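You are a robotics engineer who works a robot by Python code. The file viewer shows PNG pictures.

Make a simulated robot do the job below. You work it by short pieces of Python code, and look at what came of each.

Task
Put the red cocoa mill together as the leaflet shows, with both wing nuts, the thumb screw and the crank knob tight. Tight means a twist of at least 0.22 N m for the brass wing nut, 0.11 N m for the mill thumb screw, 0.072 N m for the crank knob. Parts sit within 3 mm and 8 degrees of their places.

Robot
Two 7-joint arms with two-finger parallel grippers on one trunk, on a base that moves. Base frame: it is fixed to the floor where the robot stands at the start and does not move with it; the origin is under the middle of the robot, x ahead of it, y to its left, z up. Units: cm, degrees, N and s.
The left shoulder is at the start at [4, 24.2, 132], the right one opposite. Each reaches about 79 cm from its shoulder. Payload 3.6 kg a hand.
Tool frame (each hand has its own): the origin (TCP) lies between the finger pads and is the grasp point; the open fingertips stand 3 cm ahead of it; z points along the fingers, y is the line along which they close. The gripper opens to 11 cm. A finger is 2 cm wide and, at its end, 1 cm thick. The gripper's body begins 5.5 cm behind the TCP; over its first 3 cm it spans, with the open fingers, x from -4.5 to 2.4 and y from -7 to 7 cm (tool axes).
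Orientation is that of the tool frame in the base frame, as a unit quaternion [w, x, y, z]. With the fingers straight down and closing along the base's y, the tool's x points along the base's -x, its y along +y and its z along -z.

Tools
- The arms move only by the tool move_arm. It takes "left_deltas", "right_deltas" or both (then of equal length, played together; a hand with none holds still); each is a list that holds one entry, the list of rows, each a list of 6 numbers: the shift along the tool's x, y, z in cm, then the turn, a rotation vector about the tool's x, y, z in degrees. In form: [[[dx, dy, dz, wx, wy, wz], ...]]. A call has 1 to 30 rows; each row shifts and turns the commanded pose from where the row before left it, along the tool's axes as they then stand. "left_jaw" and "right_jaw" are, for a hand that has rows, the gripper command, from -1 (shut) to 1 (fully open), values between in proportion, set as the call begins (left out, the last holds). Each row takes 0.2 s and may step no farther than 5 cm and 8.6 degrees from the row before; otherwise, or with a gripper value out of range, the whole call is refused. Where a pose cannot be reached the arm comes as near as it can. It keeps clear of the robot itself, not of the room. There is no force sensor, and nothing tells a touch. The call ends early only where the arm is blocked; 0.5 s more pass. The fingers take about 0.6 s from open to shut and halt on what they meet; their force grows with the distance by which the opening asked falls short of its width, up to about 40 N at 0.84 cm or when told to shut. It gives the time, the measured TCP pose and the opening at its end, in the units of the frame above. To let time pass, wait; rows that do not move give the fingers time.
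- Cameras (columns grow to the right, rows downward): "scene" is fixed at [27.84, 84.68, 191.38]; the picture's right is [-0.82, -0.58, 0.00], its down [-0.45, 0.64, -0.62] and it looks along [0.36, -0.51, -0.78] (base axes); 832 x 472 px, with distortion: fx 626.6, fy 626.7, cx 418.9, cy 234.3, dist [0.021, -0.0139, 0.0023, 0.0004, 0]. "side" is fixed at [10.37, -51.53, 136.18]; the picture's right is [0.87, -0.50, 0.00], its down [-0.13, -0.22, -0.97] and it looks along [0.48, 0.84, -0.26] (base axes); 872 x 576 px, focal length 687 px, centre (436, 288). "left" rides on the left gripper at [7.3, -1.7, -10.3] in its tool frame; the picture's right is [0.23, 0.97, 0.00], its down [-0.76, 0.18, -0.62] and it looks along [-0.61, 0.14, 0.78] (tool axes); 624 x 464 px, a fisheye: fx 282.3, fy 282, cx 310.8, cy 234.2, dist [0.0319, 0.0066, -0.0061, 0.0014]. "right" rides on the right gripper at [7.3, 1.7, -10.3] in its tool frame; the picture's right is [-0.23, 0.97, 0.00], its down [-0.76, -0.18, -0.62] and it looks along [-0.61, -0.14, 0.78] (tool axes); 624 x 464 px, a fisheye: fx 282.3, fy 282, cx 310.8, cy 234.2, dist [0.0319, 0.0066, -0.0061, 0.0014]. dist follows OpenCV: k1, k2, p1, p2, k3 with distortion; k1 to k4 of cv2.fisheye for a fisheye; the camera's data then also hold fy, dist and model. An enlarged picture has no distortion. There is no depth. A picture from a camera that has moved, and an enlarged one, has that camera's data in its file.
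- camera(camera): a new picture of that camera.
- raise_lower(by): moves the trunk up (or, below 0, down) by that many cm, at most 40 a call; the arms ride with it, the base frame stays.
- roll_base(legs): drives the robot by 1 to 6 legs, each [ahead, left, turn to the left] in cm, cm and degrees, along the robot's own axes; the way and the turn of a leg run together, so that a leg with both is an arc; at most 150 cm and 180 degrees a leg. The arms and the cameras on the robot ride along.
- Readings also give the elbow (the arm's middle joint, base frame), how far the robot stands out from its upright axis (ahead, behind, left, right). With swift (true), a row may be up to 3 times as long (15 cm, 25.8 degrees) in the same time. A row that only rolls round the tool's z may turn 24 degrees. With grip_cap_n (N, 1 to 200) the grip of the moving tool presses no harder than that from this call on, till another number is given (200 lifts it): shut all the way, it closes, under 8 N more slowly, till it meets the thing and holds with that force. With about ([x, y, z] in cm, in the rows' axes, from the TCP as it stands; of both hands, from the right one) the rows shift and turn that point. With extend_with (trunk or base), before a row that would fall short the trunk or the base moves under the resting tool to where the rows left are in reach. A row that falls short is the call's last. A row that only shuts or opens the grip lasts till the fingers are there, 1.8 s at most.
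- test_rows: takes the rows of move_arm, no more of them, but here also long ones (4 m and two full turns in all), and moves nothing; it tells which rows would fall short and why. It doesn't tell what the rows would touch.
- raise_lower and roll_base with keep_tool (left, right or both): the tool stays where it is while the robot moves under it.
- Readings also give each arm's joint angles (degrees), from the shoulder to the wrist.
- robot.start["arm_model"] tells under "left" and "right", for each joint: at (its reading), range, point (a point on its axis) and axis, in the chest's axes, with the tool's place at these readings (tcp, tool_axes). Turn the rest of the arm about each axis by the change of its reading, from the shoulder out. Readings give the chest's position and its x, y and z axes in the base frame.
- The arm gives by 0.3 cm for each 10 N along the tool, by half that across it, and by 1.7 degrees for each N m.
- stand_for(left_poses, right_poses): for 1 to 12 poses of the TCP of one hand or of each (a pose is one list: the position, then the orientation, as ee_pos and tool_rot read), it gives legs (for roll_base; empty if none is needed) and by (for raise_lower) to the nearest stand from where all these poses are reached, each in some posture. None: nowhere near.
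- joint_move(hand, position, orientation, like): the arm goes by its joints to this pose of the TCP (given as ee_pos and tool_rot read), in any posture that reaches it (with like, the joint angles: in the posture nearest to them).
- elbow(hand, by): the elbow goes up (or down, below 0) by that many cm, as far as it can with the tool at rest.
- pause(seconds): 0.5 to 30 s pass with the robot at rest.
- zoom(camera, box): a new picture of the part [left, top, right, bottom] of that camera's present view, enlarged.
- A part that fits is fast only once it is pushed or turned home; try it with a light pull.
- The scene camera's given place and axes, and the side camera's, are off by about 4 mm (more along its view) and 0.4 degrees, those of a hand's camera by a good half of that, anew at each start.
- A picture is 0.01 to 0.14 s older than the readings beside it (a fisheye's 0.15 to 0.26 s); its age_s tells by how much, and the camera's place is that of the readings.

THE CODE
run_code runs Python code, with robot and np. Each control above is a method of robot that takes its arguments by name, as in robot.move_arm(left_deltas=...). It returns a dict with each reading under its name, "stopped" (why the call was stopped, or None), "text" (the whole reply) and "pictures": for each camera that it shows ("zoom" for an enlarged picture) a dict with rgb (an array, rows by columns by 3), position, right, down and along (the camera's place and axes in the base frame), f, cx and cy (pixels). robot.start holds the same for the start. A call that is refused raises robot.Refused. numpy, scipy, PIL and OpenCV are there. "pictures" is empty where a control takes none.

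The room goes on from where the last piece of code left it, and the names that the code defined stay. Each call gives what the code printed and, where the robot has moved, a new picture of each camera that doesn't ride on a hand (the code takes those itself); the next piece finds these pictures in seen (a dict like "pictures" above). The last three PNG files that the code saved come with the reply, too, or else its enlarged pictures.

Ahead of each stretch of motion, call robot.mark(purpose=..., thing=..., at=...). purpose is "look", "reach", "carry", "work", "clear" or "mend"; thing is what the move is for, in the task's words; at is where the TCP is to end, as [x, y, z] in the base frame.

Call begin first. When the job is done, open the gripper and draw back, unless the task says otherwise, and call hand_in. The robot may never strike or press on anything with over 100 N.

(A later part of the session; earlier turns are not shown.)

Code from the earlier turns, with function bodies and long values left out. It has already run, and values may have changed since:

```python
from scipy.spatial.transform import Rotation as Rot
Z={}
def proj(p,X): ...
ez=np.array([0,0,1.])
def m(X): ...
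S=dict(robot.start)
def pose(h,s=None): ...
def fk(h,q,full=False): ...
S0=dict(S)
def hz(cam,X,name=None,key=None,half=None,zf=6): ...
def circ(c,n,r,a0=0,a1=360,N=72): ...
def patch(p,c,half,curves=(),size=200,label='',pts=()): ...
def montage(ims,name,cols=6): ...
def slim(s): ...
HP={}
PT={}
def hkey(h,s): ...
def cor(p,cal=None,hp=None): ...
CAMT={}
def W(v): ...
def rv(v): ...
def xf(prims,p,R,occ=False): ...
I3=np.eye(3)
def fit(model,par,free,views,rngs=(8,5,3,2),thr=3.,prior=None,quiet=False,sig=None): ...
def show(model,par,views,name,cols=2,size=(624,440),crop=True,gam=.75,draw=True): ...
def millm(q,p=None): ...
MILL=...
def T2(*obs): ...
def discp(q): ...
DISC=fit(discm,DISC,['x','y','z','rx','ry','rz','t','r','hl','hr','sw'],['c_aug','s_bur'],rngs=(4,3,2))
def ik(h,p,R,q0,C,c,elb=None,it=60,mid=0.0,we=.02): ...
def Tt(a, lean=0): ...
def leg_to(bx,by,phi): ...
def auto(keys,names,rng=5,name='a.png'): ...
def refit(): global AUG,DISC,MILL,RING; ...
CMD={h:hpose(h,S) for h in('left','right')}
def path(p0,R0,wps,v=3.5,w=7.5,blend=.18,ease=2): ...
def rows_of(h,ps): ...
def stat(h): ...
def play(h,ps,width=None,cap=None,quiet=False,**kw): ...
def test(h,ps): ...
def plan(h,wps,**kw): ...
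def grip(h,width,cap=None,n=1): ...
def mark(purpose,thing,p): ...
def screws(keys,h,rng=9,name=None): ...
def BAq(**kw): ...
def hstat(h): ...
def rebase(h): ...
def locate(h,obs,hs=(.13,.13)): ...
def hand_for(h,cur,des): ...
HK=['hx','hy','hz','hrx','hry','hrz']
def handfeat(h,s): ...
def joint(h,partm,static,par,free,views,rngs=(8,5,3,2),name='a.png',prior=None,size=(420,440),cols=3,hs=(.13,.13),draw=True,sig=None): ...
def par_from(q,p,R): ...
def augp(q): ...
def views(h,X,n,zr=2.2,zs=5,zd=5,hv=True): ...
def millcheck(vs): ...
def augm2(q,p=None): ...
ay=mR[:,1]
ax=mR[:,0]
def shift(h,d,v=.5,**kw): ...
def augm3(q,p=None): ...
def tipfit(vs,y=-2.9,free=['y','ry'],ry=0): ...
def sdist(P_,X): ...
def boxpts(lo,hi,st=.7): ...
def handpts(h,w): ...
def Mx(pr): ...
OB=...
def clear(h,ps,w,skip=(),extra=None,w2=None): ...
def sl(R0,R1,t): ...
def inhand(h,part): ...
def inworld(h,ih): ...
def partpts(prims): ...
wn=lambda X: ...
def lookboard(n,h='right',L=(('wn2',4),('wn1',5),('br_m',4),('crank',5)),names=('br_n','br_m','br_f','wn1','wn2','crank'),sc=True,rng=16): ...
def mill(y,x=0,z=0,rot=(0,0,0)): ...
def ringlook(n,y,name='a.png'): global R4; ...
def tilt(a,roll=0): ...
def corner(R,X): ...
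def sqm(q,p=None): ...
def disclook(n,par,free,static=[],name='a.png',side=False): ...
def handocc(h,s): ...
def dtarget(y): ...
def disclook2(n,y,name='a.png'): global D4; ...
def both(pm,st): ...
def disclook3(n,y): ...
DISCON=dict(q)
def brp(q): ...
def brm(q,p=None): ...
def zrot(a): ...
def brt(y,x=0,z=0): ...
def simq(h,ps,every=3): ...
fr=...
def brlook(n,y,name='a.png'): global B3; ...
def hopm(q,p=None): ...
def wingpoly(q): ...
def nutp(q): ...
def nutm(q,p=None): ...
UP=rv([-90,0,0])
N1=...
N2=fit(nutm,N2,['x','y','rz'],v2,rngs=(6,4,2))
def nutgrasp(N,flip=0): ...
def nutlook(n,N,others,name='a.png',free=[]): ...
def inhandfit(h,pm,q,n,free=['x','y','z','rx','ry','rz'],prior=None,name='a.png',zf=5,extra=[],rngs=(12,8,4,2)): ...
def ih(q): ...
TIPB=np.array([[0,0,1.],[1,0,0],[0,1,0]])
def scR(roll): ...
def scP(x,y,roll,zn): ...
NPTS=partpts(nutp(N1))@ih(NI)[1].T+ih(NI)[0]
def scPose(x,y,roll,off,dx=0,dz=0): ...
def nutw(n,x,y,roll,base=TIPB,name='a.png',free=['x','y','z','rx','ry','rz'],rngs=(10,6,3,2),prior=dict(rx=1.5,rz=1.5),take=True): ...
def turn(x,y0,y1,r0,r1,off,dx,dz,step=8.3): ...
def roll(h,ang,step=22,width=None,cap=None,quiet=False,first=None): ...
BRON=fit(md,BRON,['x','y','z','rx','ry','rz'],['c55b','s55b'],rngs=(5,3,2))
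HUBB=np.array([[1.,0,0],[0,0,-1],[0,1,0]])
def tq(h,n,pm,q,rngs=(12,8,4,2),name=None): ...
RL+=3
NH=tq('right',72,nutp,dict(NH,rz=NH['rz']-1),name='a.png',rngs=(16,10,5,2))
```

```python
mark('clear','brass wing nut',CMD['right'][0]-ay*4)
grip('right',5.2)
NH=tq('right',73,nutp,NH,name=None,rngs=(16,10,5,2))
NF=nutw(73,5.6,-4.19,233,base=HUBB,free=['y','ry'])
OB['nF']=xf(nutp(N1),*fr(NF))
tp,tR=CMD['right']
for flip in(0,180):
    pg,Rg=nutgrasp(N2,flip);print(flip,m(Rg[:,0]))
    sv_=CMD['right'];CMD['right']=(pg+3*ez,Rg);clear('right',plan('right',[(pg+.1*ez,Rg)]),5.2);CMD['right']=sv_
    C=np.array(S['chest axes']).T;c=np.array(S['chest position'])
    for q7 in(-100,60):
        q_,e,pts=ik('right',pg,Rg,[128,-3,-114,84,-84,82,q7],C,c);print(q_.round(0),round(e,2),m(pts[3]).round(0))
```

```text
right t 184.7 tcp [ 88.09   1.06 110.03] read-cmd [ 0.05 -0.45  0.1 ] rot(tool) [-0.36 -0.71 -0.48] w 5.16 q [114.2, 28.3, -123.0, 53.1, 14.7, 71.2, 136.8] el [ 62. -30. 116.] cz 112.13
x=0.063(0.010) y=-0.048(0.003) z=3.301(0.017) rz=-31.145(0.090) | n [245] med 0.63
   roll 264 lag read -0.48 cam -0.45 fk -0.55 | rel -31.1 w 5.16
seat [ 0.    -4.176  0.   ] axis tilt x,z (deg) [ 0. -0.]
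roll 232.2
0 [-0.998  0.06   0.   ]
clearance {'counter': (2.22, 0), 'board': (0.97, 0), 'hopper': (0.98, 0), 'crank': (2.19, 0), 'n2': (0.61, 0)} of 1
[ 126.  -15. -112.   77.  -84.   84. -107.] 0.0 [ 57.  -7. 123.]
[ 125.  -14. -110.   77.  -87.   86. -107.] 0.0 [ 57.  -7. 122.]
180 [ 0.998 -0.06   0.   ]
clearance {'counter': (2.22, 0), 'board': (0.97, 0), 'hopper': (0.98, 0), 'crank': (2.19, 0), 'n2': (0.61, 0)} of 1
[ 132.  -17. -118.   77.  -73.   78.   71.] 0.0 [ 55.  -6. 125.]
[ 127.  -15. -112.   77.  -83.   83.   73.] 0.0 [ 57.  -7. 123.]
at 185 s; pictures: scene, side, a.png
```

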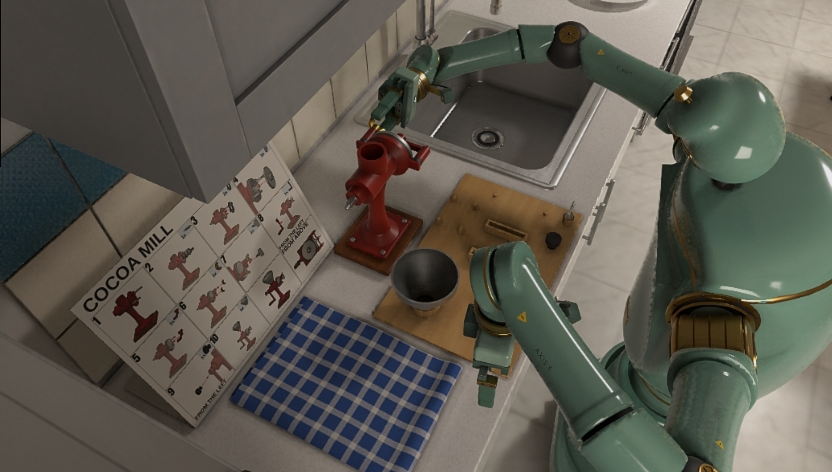

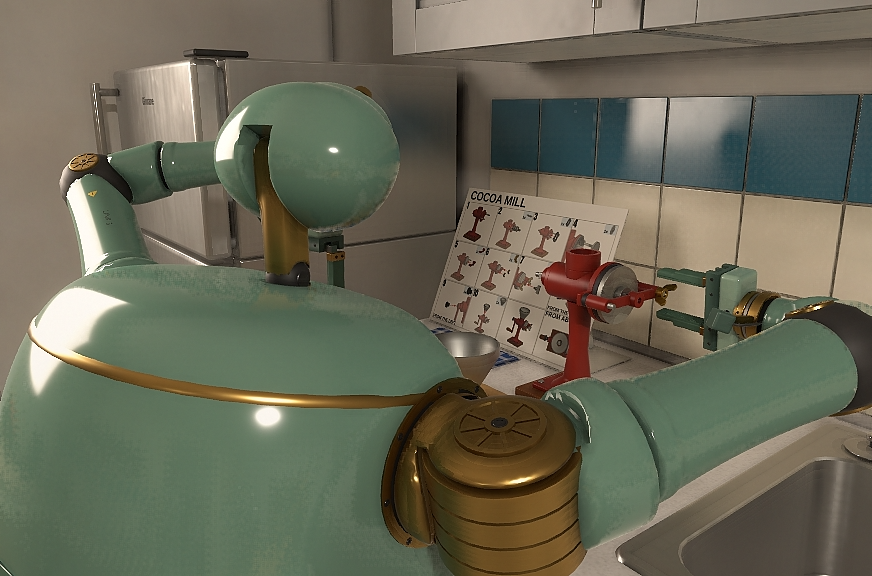

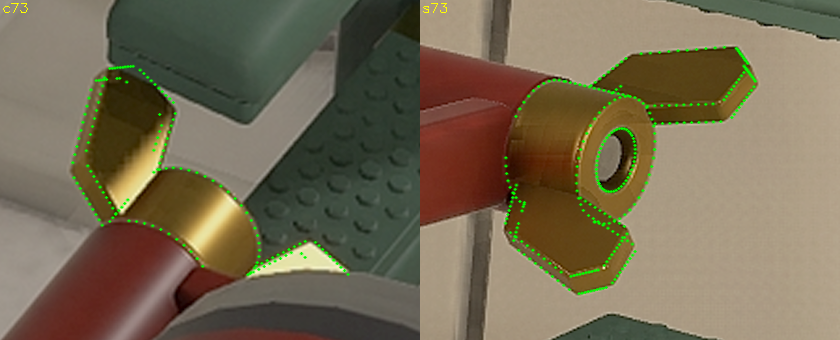

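```python
pg,Rg=nutgrasp(N2,0);pg=pg+.08*ez;pre=pg+3*ez
def Tr(a,r): return Tt(a)@rv([0,0,r])
wp=[(tp-ay*4.5,tR),(W([82,-5,110]),Tr(72,170)),(W([73,-3,109.5]),Tr(50,80)),(W([64,6,108]),Tr(25,-10)),(pre+W([0,-2,4]),sl(Tr(25,-10),Rg,.85)),(pre,Rg)]
ps=plan('right',wp,w=8.3)
clear('right',ps,5.2);simq('right',ps,8)
if test('right',ps+[(pg,Rg)]):
    mark('reach','brass wing nut',pg);play('right',ps)
    nutlook(74,N2,['crank']);print(inhand('right',fr(N2)))
```

```text
clearance {'board': (3.95, 46), 'mill': (2.19, 0), 'hopper': (1.63, 43), 'crank': (2.69, 43), 'n2': (2.28, 46), 'disc': (3.43, 0), 'bridge': (1.74, 0), 'nF': (1.46, 0)} of 47
0 [ 114.   29. -124.   53.   14.   73.  137.] 0.0 [ 62. -30. 116.]
8 [ 119.   39. -119.   65.   -6.   72.   94.] 0.0 [ 60. -35. 118.]
16 [ 124.   47. -114.   82.  -27.   61.   53.] 0.0 [ 58. -39. 119.]
24 [ 133.   49. -113.  101.  -52.   55.   20.] 0.0 [ 56. -41. 122.]
32 [ 135.   35. -109.  104.  -67.   66.  -23.] 0.0 [ 58. -34. 126.]
40 [ 135.    8. -107.   94.  -75.   77.  -72.] 0.0 [ 59. -20. 128.]
46 [ 130.  -15. -111.   76.  -80.   86. -110.] 0.0 [ 56.  -7. 125.]
24 rows: every row is in reach
right t 194.9 tcp [57.8  20.54 98.54] read-cmd [ 0.38 -0.06 -0.16] rot(tool) [-0.56 -0.36  0.5 ] w 5.16 q [130.5, -14.3, -110.8, 75.6, -80.3, 85.9, -109.8] el [ 56.  -8. 124.] cz 111.92
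hx=-0.060(0.019) hy=0.064(0.021) hz=0.119(0.009) hrx=0.500(0.200) hry=0.132(0.174) hrz=-0.164(0.047) | n [291, 0, 47] med 0.47
right true [57.75 20.61 98.66] true-cmd [ 0.33  0.01 -0.04] rot(M) [ 1.05 -0.33 -0.67]
(array([ 0.362, -0.166,  6.886]), array([[ 0.012,  0.005,  1.   ],
       [ 1.   , -0.019, -0.012],
       [ 0.019,  1.   , -0.005]]))
at 195 s; pictures: scene, side, a.png
```

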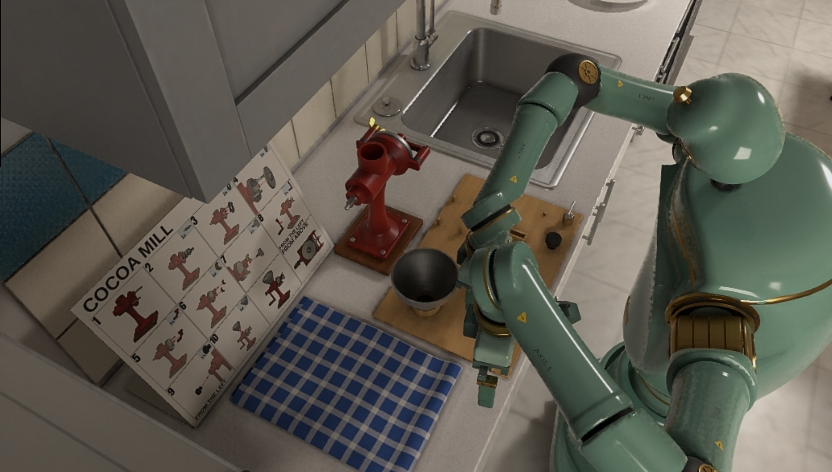

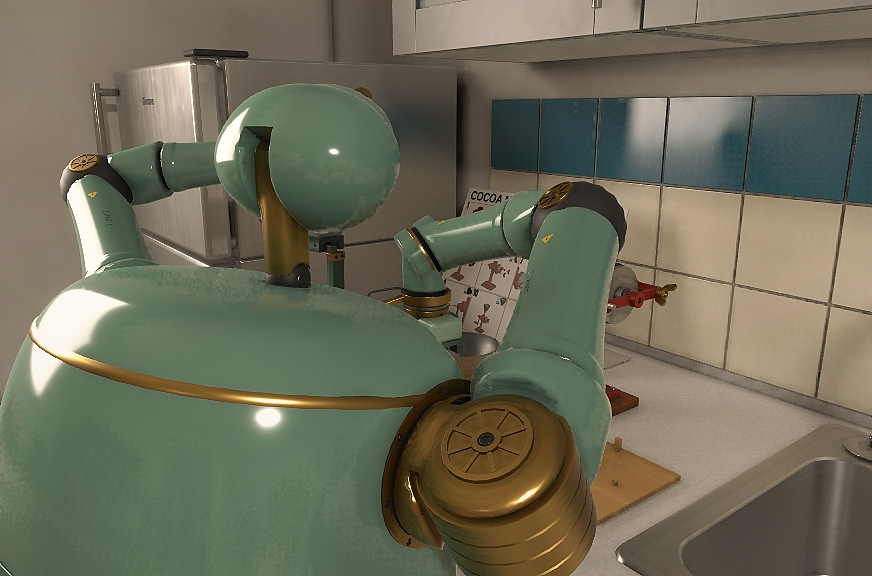

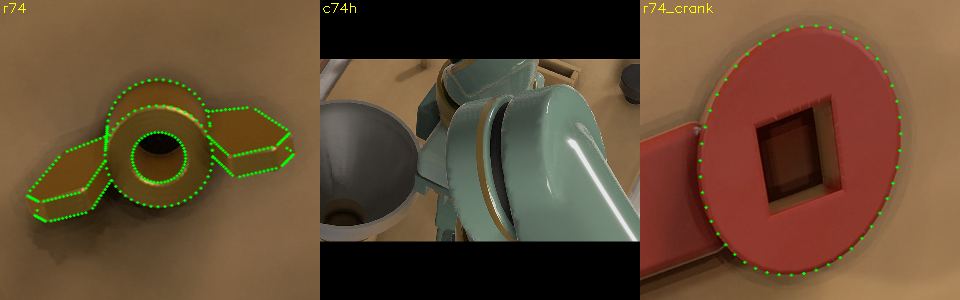

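```python
def avgpose(h,key=None):
    p,R=pose(h);C=np.array(S['chest axes']).T;t,T=fk(h,S[h+'_joint angles']);Rs=[R,C@T]
    if key:
        cam=Z[key];Rs.append(np.stack([cam['right'],cam['down'],cam['along']],1)@CAMT[h][1].T)
    Rm=Rot.from_matrix(Rs).mean().as_matrix()
    HP[hkey(h,S)]=np.r_[0,0,0,np.degrees(Rot.from_matrix(Rm@R.T).as_rotvec())]
def handT(h,model0,views,rngs=(14,8,4,2),name=None):
    """hand translation only, from hand-camera views of known things"""
    avgpose(h,views[0])
    def model(q,p):
        pr=model0
        return xf(pr,-np.array([q['hx'],q['hy'],q['hz']]),I3) if p['cam']==h else pr
    q=fit(model,dict(hx=0.,hy=0.,hz=0.),HK[:3],views,rngs=rngs)
    if name: show(model,q,views,name,cols=4,size=(320,300))
    HP[hkey(h,S)][:3]=[q[k] for k in HK[:3]];hstat(h)
CRK=[('poly',circ(PT['crank'],ez,1.5,N=48))]
handT('right',nutm(N2)+CRK,['r74','r74_crank'])
rebase('right')
play('right',plan('right',[(pg,Rg)],v=1.0))
hz('right',fr(N2)[0]+ez,None,'r75',zf=4);hz('right',PT['crank'],None,'r75c',zf=4)
handT('right',nutm(N2)+CRK,['r75','r75c'],name='a.png');print(inhand('right',fr(N2)))
```

```text
hx=-0.063(0.003) hy=0.128(0.003) hz=0.116(0.008) | n [286, 48] med 0.50
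right true [57.76 20.68 98.66] true-cmd [ 0.34  0.08 -0.04] rot(M) [ 0.48 -0.31 -0.59]
right t 196.4 tcp [57.47 20.62 95.65] read-cmd [ 0.05  0.02 -0.05] rot(tool) [ 0.   -0.11  0.15] w 5.16 q [127.6, -15.1, -112.4, 76.8, -81.7, 83.0, -107.4] el [ 56.  -7. 123.] cz 111.92
hx=-0.042(0.003) hy=0.061(0.002) hz=-0.065(0.006) | n [289, 46] med 0.63
right true [57.44 20.68 95.59] true-cmd [ 0.02  0.08 -0.11] rot(M) [-0.06 -0.12 -0.18]
(array([ 0.021, -0.08 ,  3.815]), array([[ 0.003,  0.002,  1.   ],
       [ 1.   ,  0.001, -0.003],
       [-0.001,  1.   , -0.002]]))
at 196 s; pictures: scene, side, a.png
```

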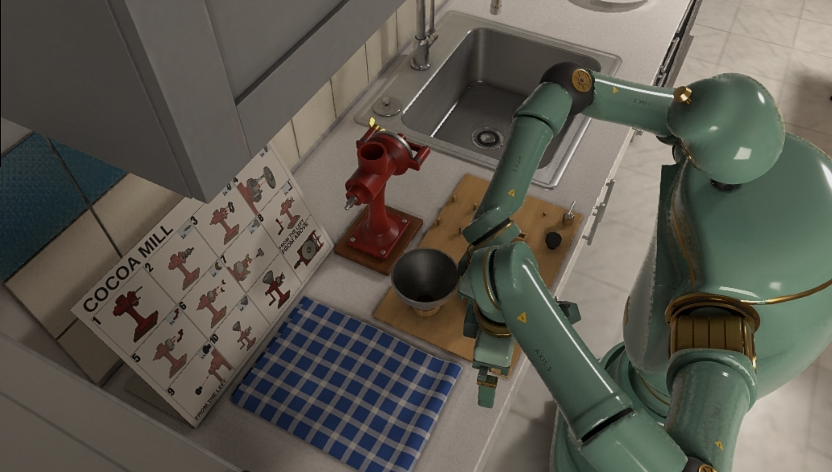

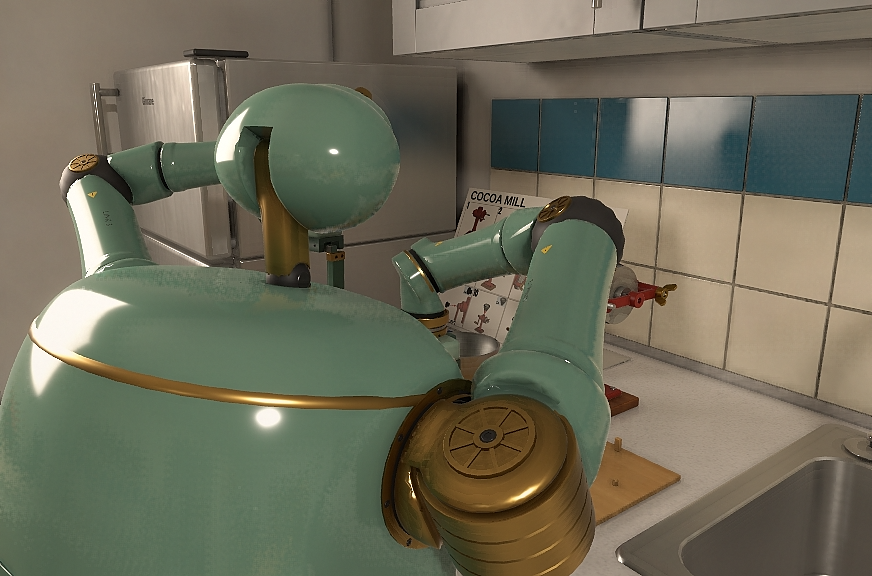

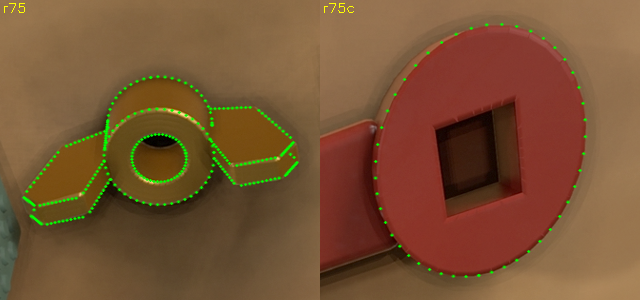

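```python
p0,R0=CMD['right'];ROLL0=-62
tp,tR=scPose(-5.6,-5.6,ROLL0,(0,0,3.78))
ps=plan('right',[(p0+ez*4.5,R0),(p0+W([1,-5,9]),sl(R0,tR,.15)),(W([68,-1,108.5]),sl(R0,tR,.6)),(tp-ay*2.5-ax*2.5,sl(R0,tR,.95)),(tp,tR)],v=3,w=8)
del OB['n2'];clear('right',ps,4.1,extra=NPTS);simq('right',ps,6)
if test('right',ps):
    play('right',[(p0+R0@np.array([0,-.06,0]),R0)]*2,width=0,cap=25)
    mark('carry','brass wing nut',tp);play('right',ps)
    NI=inhandfit('right',nutp,dict(N1,x=0,y=0,z=3.78,rx=0,ry=0,rz=0,base=TIPB),76,prior=dict(z=.05,x=.1),name='b.png')
    def STATIC(): return millm(MILL)+xf(discp(DISC)[:2],*fr(DISCON))+brm(BRON)+xf([('cyl',(0,-.8,0),(0,0,0),4.3)],*mill(0),True)
    q=nutw(76,-5.6,-5.6,ROLL0,rngs=(16,10,6,3,2))
    print(robot.test_rows(right_deltas=[[[0,0,0,0,0,20.]]*18])['text'])
```

```text
clearance {'counter': (1.97, 0), 'board': (0.72, 0), 'mill': (0.58, 17), 'hopper': (1.11, 0), 'crank': (2.5, 0), 'bridge': (1.5, 17)} of 18
0 [ 128.  -15. -112.   76.  -81.   84. -109.] 0.0 [ 56.  -7. 123.]
6 [ 130.   22. -101.  104.  -79.   68. -102.] 0.0 [ 60. -27. 125.]
12 [ 107.   56.  -86.  107.  -56.   52. -128.] 0.0 [ 56. -43. 113.]
17 [  86.   50.  -70.   94.  -32.   44. -150.] 0.0 [ 57. -41. 106.]
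18 rows: every row is in reach
right t 197.8 tcp [57.4  20.35 95.69] read-cmd [-0.02 -0.19 -0.01] rot(tool) [ 0.   -0.11  0.15] w 4.07 q [127.7, -15.0, -112.4, 76.9, -81.6, 83.1, -107.6] el [ 56.  -7. 123.] cz 111.92
right t 202.0 tcp [ 76.87  -0.77 110.03] read-cmd [-0.09 -0.15  0.09] rot(tool) [-0.06  0.2  -0.23] w 4.07 q [85.6, 50.3, -69.0, 93.8, -32.4, 44.8, -150.2] el [ 57. -40. 106.] cz 111.94
x=0.112(0.012) y=0.060(0.006) z=3.748(0.023) rx=-2.252(0.248) ry=0.032(0.219) rz=-0.981(0.203) | n [245] med 0.65
seat [ 0.078 -5.548  0.036] axis tilt x,z (deg) [0.62 1.08]
roll -61.7
every row is in reach
at 202 s; pictures: scene, side, b.png, a.png
```

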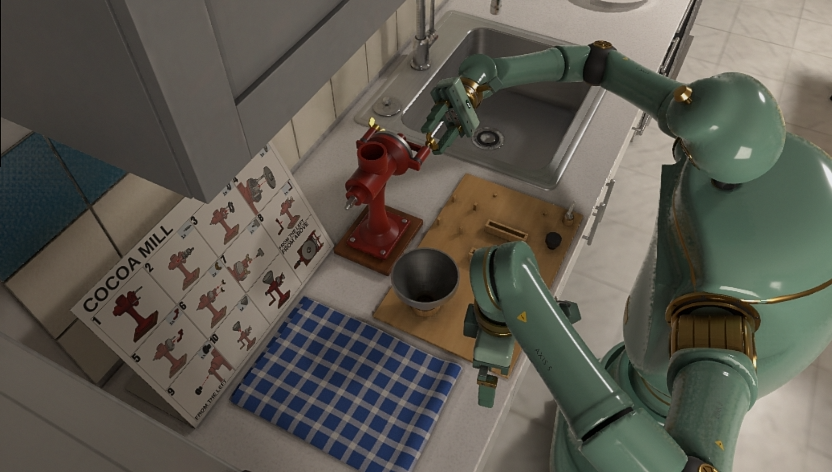

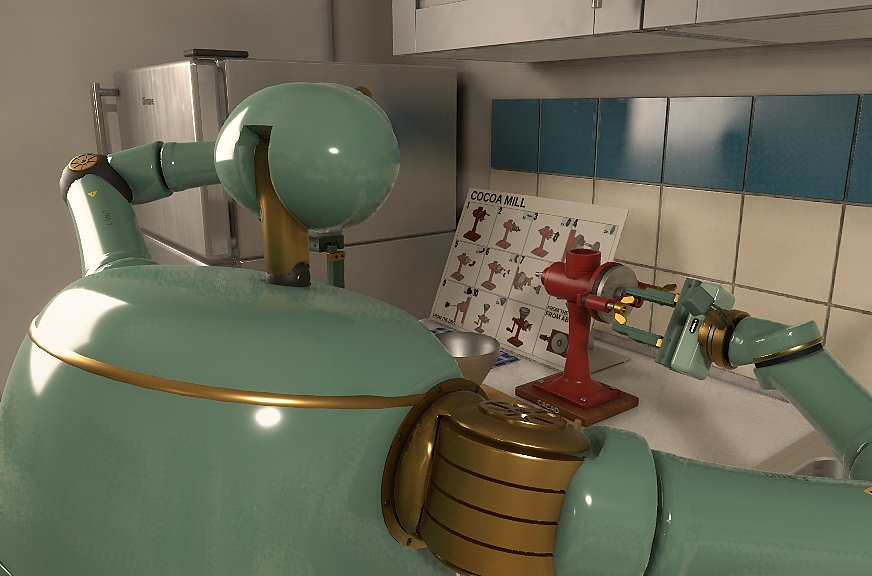

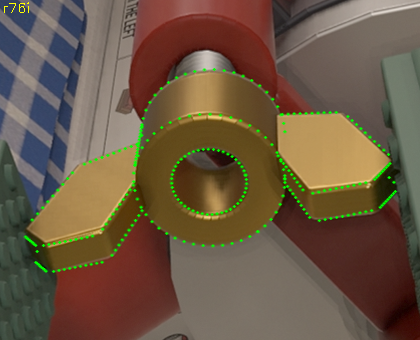

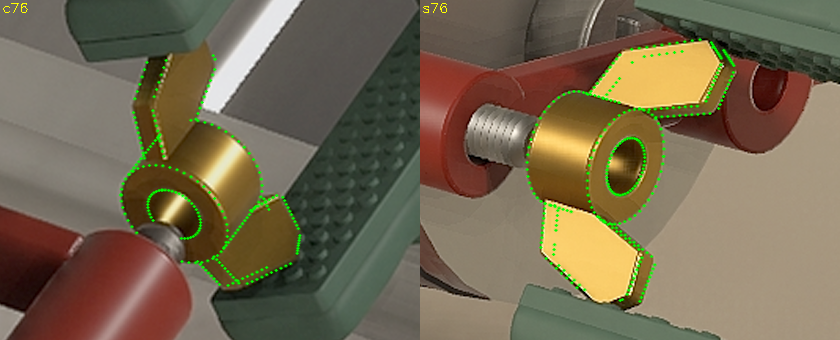

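```python
OFF=np.array([.09,.04,3.75]);DX,DZ=-.13,.04;YL=-.06
mark('work','brass wing nut',mill(-7.9,x=-5.6)[0])
play('right',[scPose(-5.6,y+YL,ROLL0,OFF,DX,DZ) for y in(-5.4,-5.25,-5.1,-4.95,-4.8,-4.65,-4.5)])
q=nutw(77,-5.6,-4.7,ROLL0,rngs=(14,8,4,2))
```

```text
right t 203.6 tcp [ 76.91   0.05 109.96] read-cmd [ 0.02 -0.4   0.06] rot(tool) [-0.08  0.12 -0.15] w 4.07 q [85.8, 49.2, -69.2, 93.8, -32.8, 43.5, -149.2] el [ 58. -40. 106.] cz 111.99
seat [-0.004 -4.675 -0.005] axis tilt x,z (deg) [ 0.46 -0.12]
roll -61.6
at 204 s; pictures: scene, side, a.png
```

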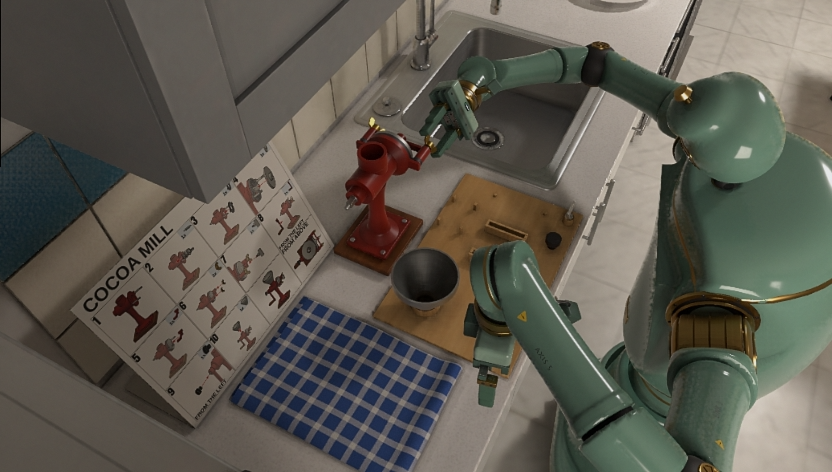

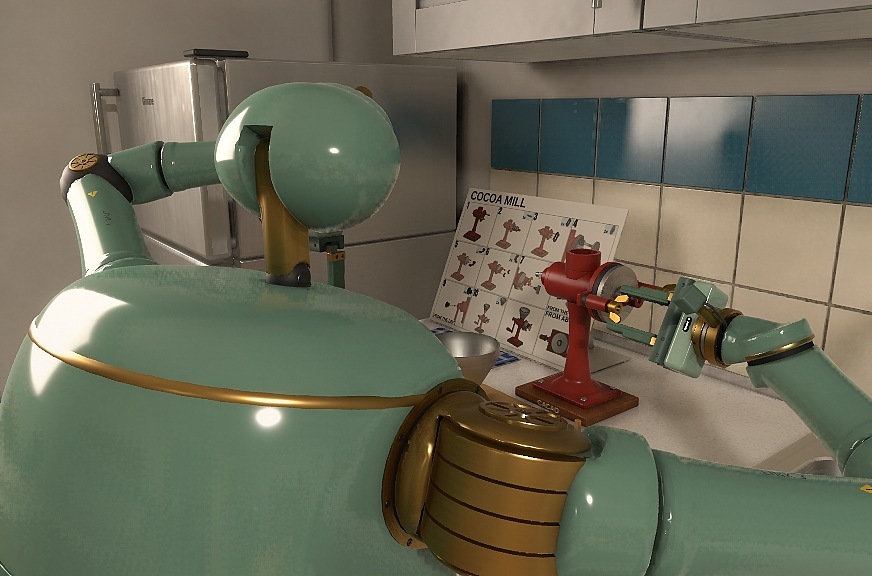

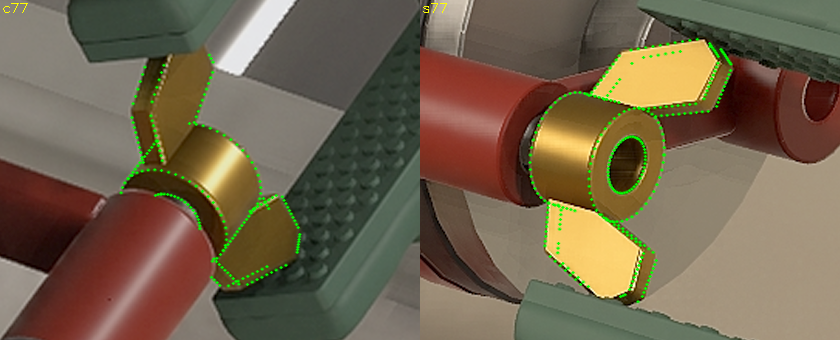

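```python
play('right',turn(-5.6,-4.47+YL,-4.42+YL,ROLL0,ROLL0+360,OFF*[.8,.5,1],DX,DZ,step=8.4))
q=nutw(78,-5.6,-4.55,ROLL0+360,rngs=(12,7,4,2))
```

```text
right t 212.9 tcp [ 76.93   0.26 110.  ] read-cmd [ 0.04 -0.27  0.07] rot(tool) [ 0.02 -0.16 -0.22] w 4.07 q [130.7, 41.6, -135.9, 93.9, 35.1, 53.6, 156.3] el [ 58. -38. 122.] cz 112.12
seat [-0.003 -4.55  -0.007] axis tilt x,z (deg) [ 0.5  -0.17]
roll 297.1
at 213 s; pictures: scene, side, a.png
```

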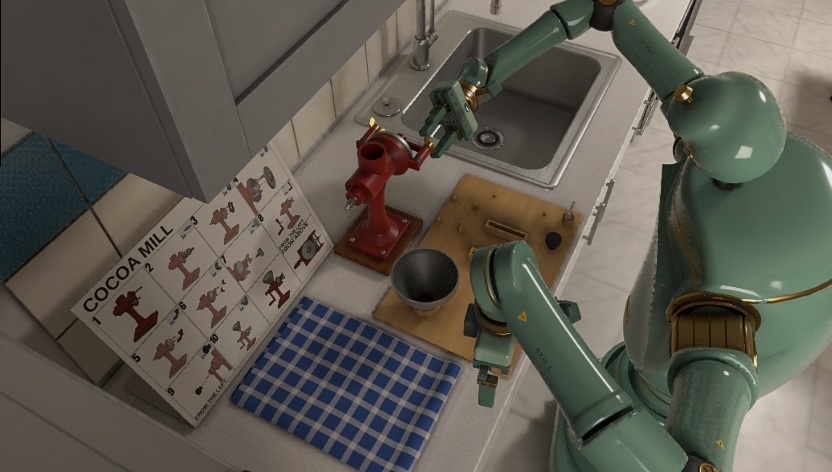

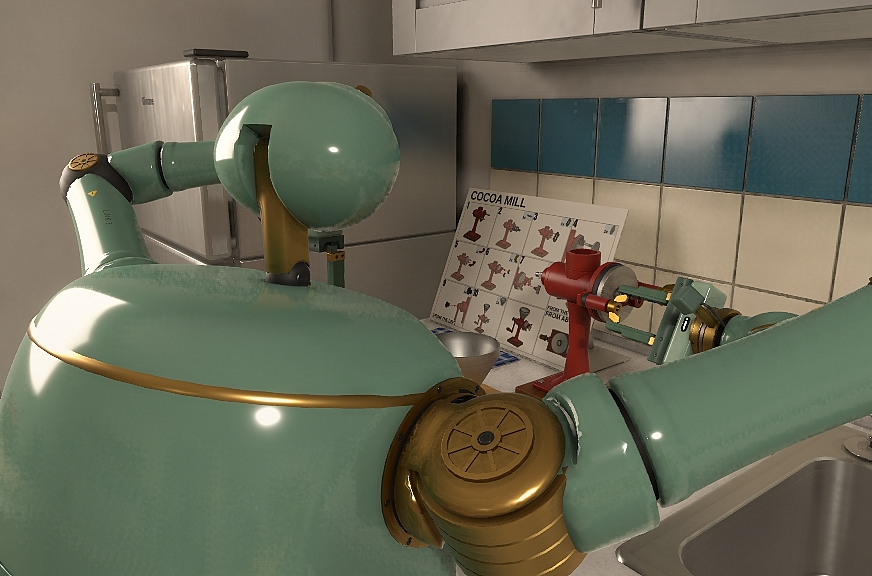

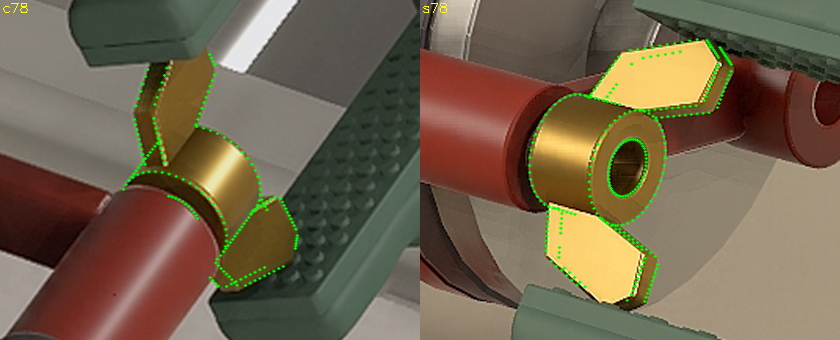

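```python
print(robot.test_rows(right_deltas=[[[0,0,0,0,0,8.]]*4])['text'])
ZT=(0,0,3.75);y=-4.55
for i in range(2):
    roll('right',-360,width=5.0,first=scPose(-5.6,y+YL+.03,ROLL0+360-.6,ZT,DX,DZ),quiet=True)
    roll('right',360,step=18,width=0)
    y+=.125;q=nutw(79+i,-5.6,y,ROLL0,name='a.png')
```

```text
right hand would fall short: row 4 (row 4: joint 3, 7 at its end (1 is at the shoulder); short by 0.1 cm and 7.0 degrees; another posture of the arm reaches the last pose; with extend_with the robot looks for a place from which the rows are in reach)
right t 223.2 tcp [ 76.79   0.46 110.01] read-cmd [-0.04  0.03  0.03] rot(tool) [-0.14 -0.21  0.1 ] w 4.06 q [130.3, 42.4, -134.4, 94.5, 34.2, 52.1, 157.1] el [ 58. -38. 121.] cz 111.98
seat [ 0.002 -4.432 -0.006] axis tilt x,z (deg) [ 0.78 -0.41]
roll -62.6
right t 233.5 tcp [ 76.83   0.51 110.03] read-cmd [-0.   -0.05  0.05] rot(tool) [-0.02 -0.16 -0.31] w 4.08 q [130.2, 42.2, -134.3, 94.3, 34.3, 52.1, 157.1] el [ 58. -38. 121.] cz 112.01
seat [-0.    -4.303 -0.005] axis tilt x,z (deg) [ 0.53 -0.3 ]
roll -63.3
at 233 s; pictures: scene, side, a.png
```

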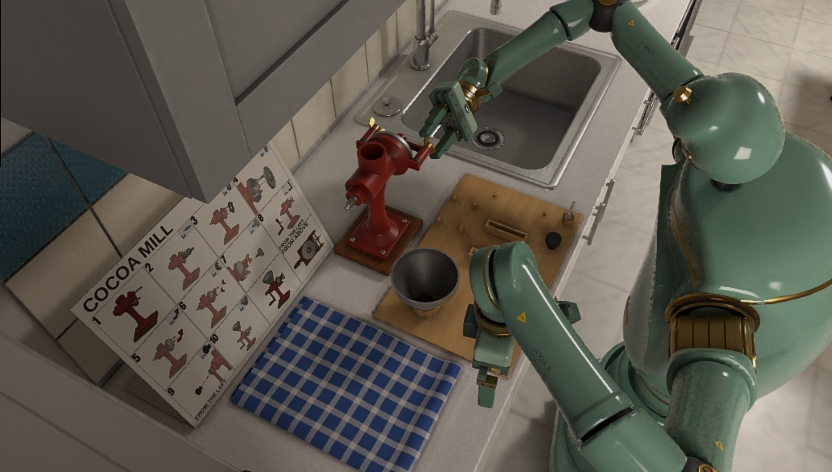

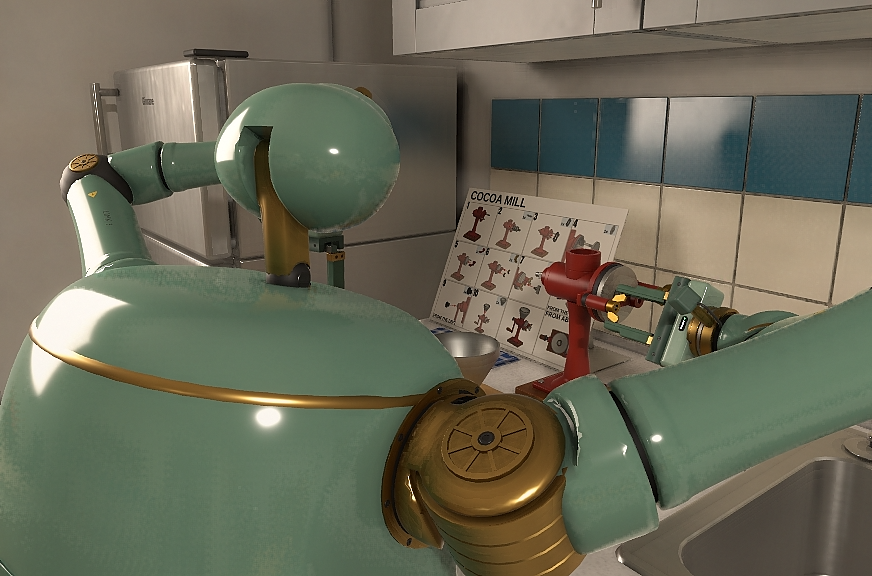

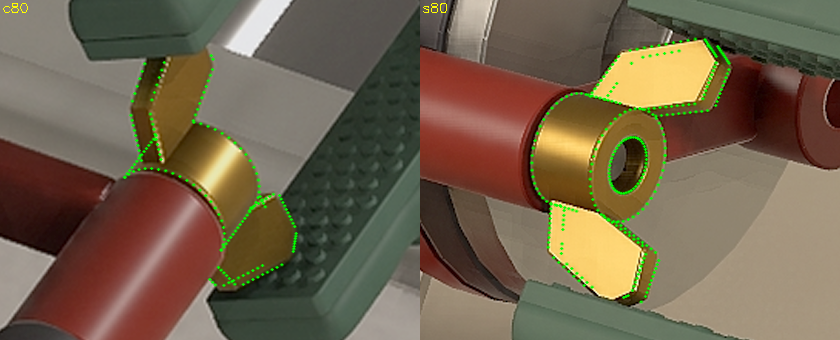

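```python
RL=ROLL0+360-1
roll('right',-180,width=5.0,first=scPose(-5.6,-4.303+YL+.03,RL,ZT,DX,DZ),quiet=True)
roll('right',180,step=18,width=0,quiet=True)
roll('right',-360,width=5.0,first=scPose(-5.6,-4.24+YL+.03,RL,ZT,DX,DZ),quiet=True);RL-=360
roll('right',165,step=18,width=0,cap=200,quiet=True);RL+=165
NT=tq('right',81,nutp,dict(NI,x=0,y=0,rx=0,ry=0,rz=0))
roll('right',14,step=8,quiet=True);RL+=14;NT=tq('right',82,nutp,NT)
def lag(h):
    return np.degrees(Rot.from_matrix(CMD[h][1].T@pose(h)[1]).as_rotvec())[2]
l0=lag('right')
for i in range(4):
    roll('right',8,step=8,quiet=True);RL+=8;NT=tq('right',83+i,nutp,NT,name='a.png')
    if lag('right')<l0-.55 or NT['rz']<-4: break
```

```text
x=-0.034(0.011) y=0.004(0.004) z=3.762(0.020) rz=1.329(0.121) | n [231] med 0.61
   roll 102 lag read -0.06 cam 0.12 fk -0.15 | rel 1.3 w 4.05
x=-0.047(0.011) y=-0.002(0.003) z=3.784(0.019) rz=1.197(0.110) | n [231] med 0.54
   roll 116 lag read -0.40 cam -0.31 fk -0.51 | rel 1.2 w 4.05
x=-0.040(0.010) y=-0.000(0.003) z=3.773(0.019) rz=1.086(0.107) | n [220] med 0.52
   roll 124 lag read -0.69 cam -0.50 fk -0.51 | rel 1.1 w 4.05
x=-0.032(0.009) y=-0.001(0.003) z=3.765(0.017) rz=1.069(0.103) | n [231] med 0.60
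   roll 132 lag read -0.59 cam -0.57 fk -0.70 | rel 1.1 w 4.05
x=-0.054(0.010) y=-0.007(0.003) z=3.808(0.019) rz=1.076(0.101) | n [220] med 0.65
   roll 140 lag read -1.04 cam -0.85 fk -1.01 | rel 1.1 w 4.05
at 251 s; pictures: scene, side, a.png
```

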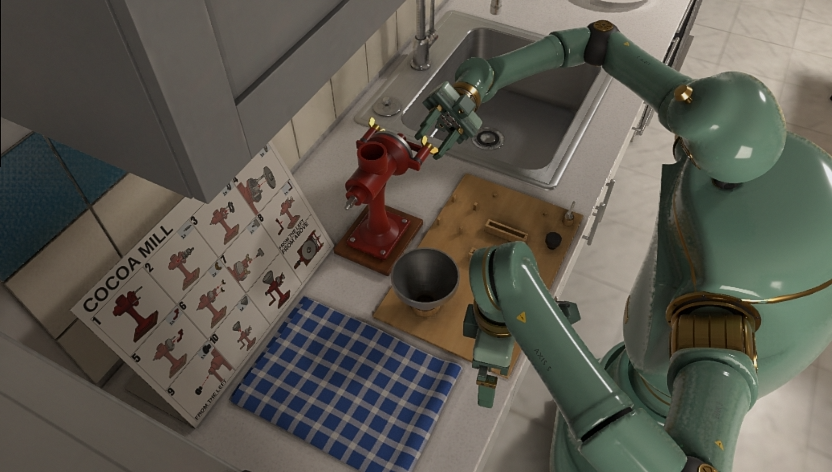

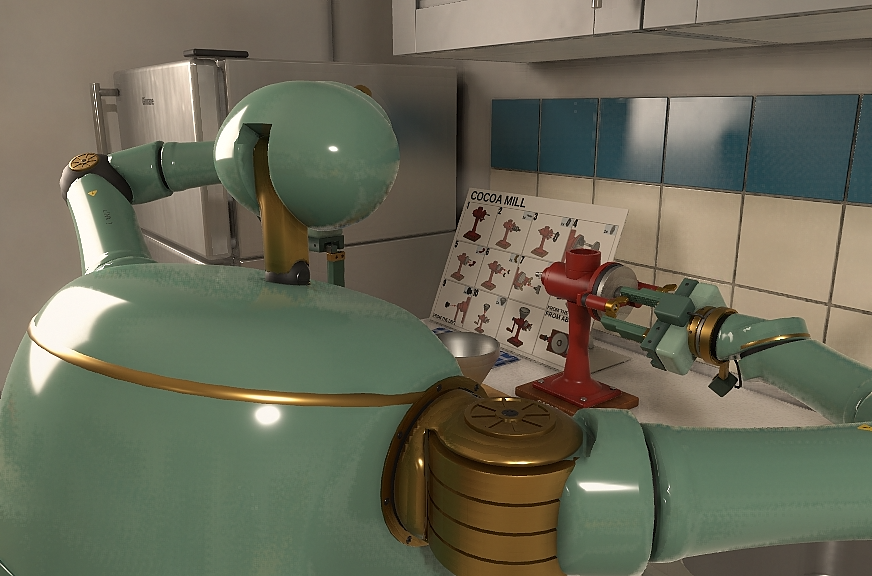

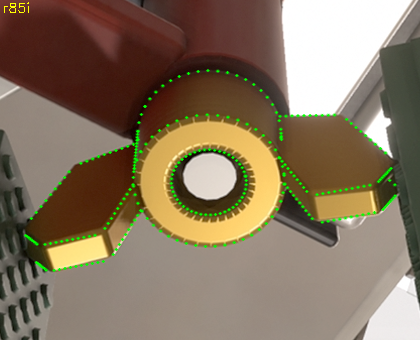

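```python
roll('right',3,step=8,quiet=True);RL+=3;NT=tq('right',87,nutp,NT)
mark('clear','brass wing nut',CMD['right'][0]-ay*4)
grip('right',5.0);NT=tq('right',88,nutp,NT)
NN=nutw(88,-5.6,-4.18,143,free=['y','ry'],name=None);OB['nN']=xf(nutp(N1),*fr(NN))
q=nutw(89,5.6,-4.18,232,base=HUBB,free=['y','ry'],name=None)
# thumb screw, from earlier pictures
Z['c_lg']['S']=slim(S0)
print(T2(('s_bri',(272,264)),('c_lg',(262,128))),T2(('s_bri',(396,337)),('c_lg',(295,55))))
ims=[]
for k in['s_bri','c_lg','r34_ts','l0_all','r0_all','l1_br']:
    p=cor(k);X=W([50.5,-6.3,94.8]);ims.append(patch(p,proj(p,X),p['f']*3.4/((X-p['position'])@p['along']),[],400,k))
montage(ims,'a.png',3)
```

```text
x=-0.020(0.011) y=0.008(0.004) z=3.750(0.021) rz=0.913(0.127) | n [221] med 0.61
   roll 143 lag read -1.05 cam -0.85 fk -1.06 | rel 0.9 w 4.05
right t 252.4 tcp [ 76.71   0.64 110.05] read-cmd [-0.12 -0.1   0.07] rot(tool) [-0.13  0.07 -0.38] w 5.03 q [101.9, 50.2, -92.5, 93.7, -7.2, 40.7, 37.6] el [ 58. -40. 111.] cz 112.16
x=0.150(0.013) y=-0.036(0.004) z=3.660(0.025) rz=0.811(0.149) | n [225] med 0.70
   roll 143 lag read -0.38 cam -0.21 fk -0.40 | rel 0.8 w 5.03
seat [ 0.   -4.17  0.  ] axis tilt x,z (deg) [0. 0.]
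roll 143.2
seat [-0.   -4.18 -0.  ] axis tilt x,z (deg) [ 0. -0.]
roll 231.8
(array([50.221, -4.541, 95.855]), [0.21, 0.21]) (array([50.151, -8.651, 96.181]), [0.06, 0.06])
at 252 s; pictures: scene, side, a.png
```

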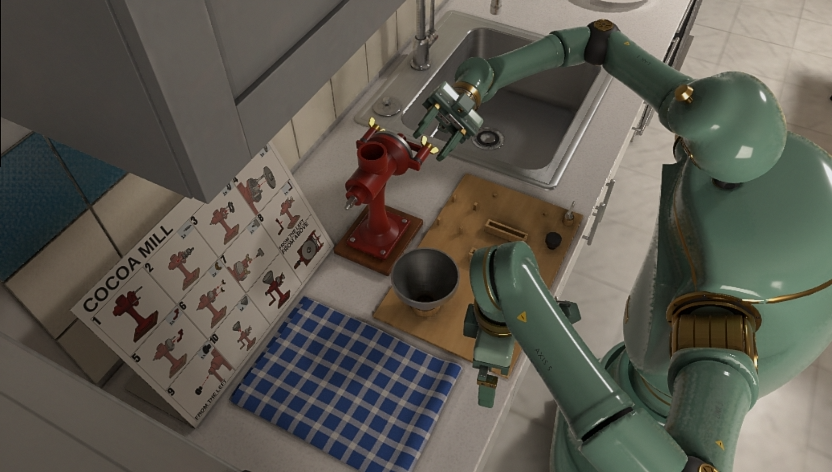

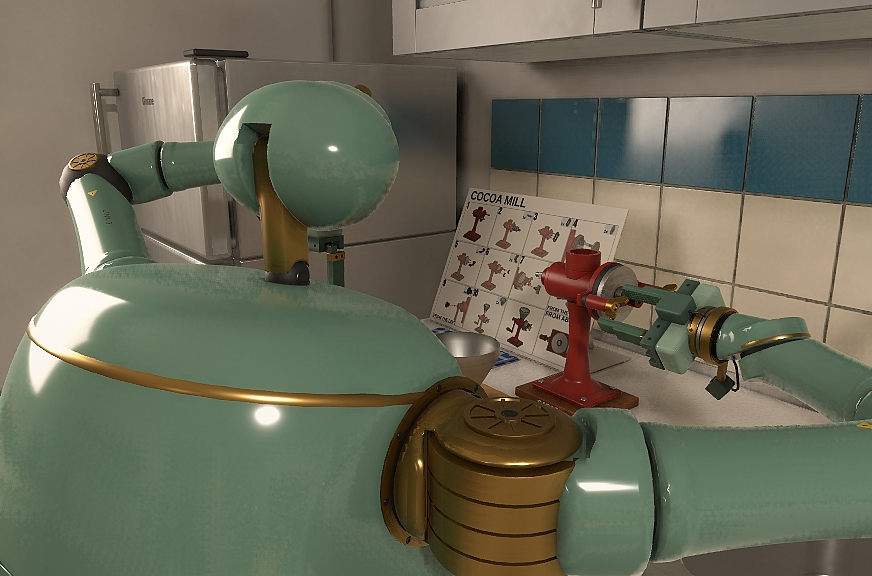

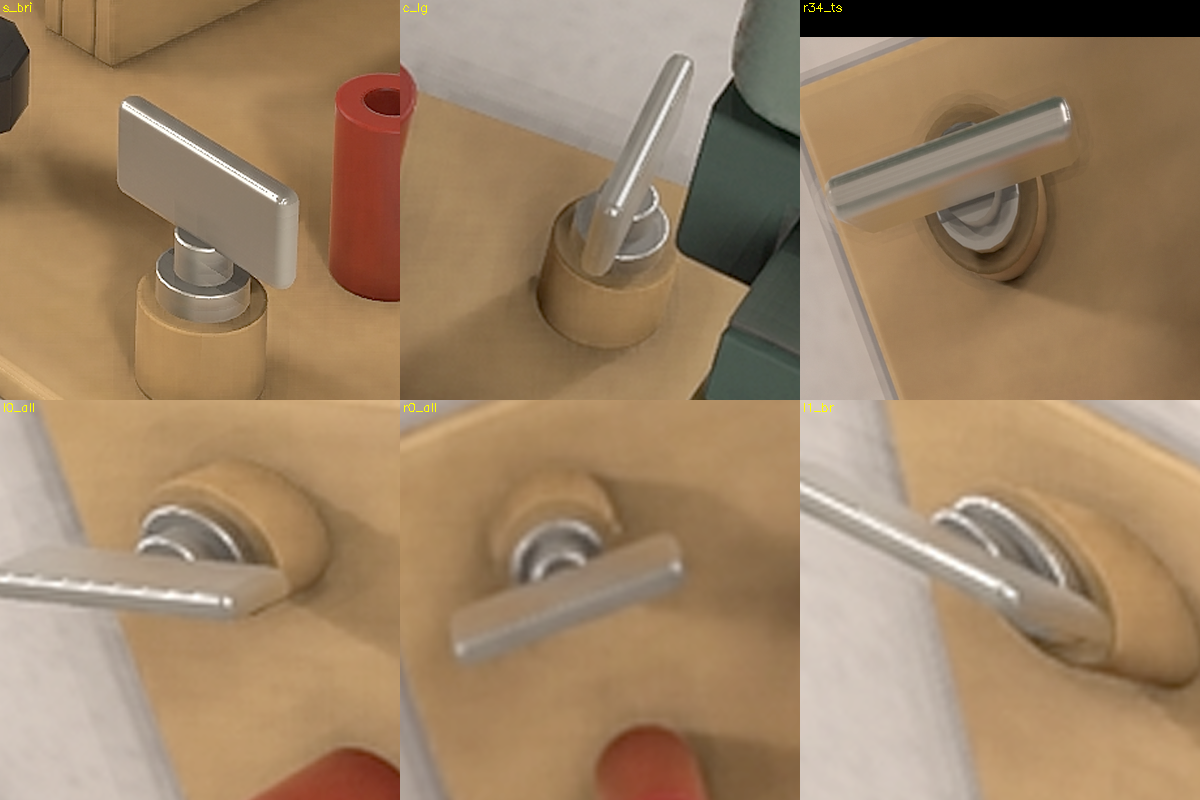

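```python
def tsp(q):
    pr=[('cyl',(0,-q['ch'],0),(0,0,0),q['cr']),('cyl',(0,-q['p0'],0),(0,-q['ch'],0),q['nr'],'s'),('box',(0,-(q['p0']+q['p1'])/2,0),(q['pw'],(q['p1']-q['p0'])/2,q['pt']),I3)]
    if q.get('sl',0)>0: pr+=[('cyl',(0,0,0),(0,q['sl']-.08,0),.39,'s'),('circ',(0,q['sl'],0),(0,1,0),.31)]
    return pr
def tsm(q,p=None): return xf(tsp(q),*fr(q))
def sock(q,p=None): return Mx([('cyl',(q['x'],q['y'],91.77),(q['x'],q['y'],q['z']),q['r'])])
SO=fit(sock,dict(x=50.25,y=-6.5,z=93.2,r=1.1),['x','y','z','r'],['s_bri','c_lg','r34_ts'],rngs=(10,6,3,2))
TS=dict(x=SO['x'],y=SO['y'],z=SO['z'],rx=0,ry=0,rz=90,base=UP,cr=.8,ch=.5,nr=.5,p0=1.3,p1=3.0,pw=2.05,pt=.22)
vs=['s_bri','c_lg','r34_ts','r0_all']
TS=fit(tsm,TS,['x','y','z','rz','p0','p1','pw'],vs,rngs=(8,5,3))
TS=fit(tsm,TS,['x','y','z','rx','ry','rz','p0','p1','pw','pt','cr','ch','nr'],vs,rngs=(4,3,2))
show(lambda q,p:tsm(q)+sock(SO),TS,vs,'a.png',cols=4,size=(320,320))
print(m(fr(TS)[1][:,1]))
```

```text
x=50.191(0.007) y=-6.721(0.007) z=93.319(0.010) r=1.101(0.003) | n [94, 37, 41] med 0.51
x=50.119(0.002) y=-6.796(0.003) z=93.399(0.006) rz=89.971(0.131) p0=1.159(0.010) p1=2.799(0.010) pw=1.927(0.004) | n [187, 167, 146, 163] med 0.57
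x=50.109(0.003) y=-6.817(0.004) z=93.387(0.009) rx=-0.276(0.130) ry=0.946(0.168) rz=90.134(0.141) p0=1.170(0.016) p1=2.802(0.013) pw=1.919(0.004) pt=0.222(0.003) cr=0.794(0.002) ch=0.510(0.012) nr=0.496(0.004) | n [181, 163, 137, 184] med 0.47
[-0.007 -0.014 -1.   ]
at 252 s; pictures: a.png
```

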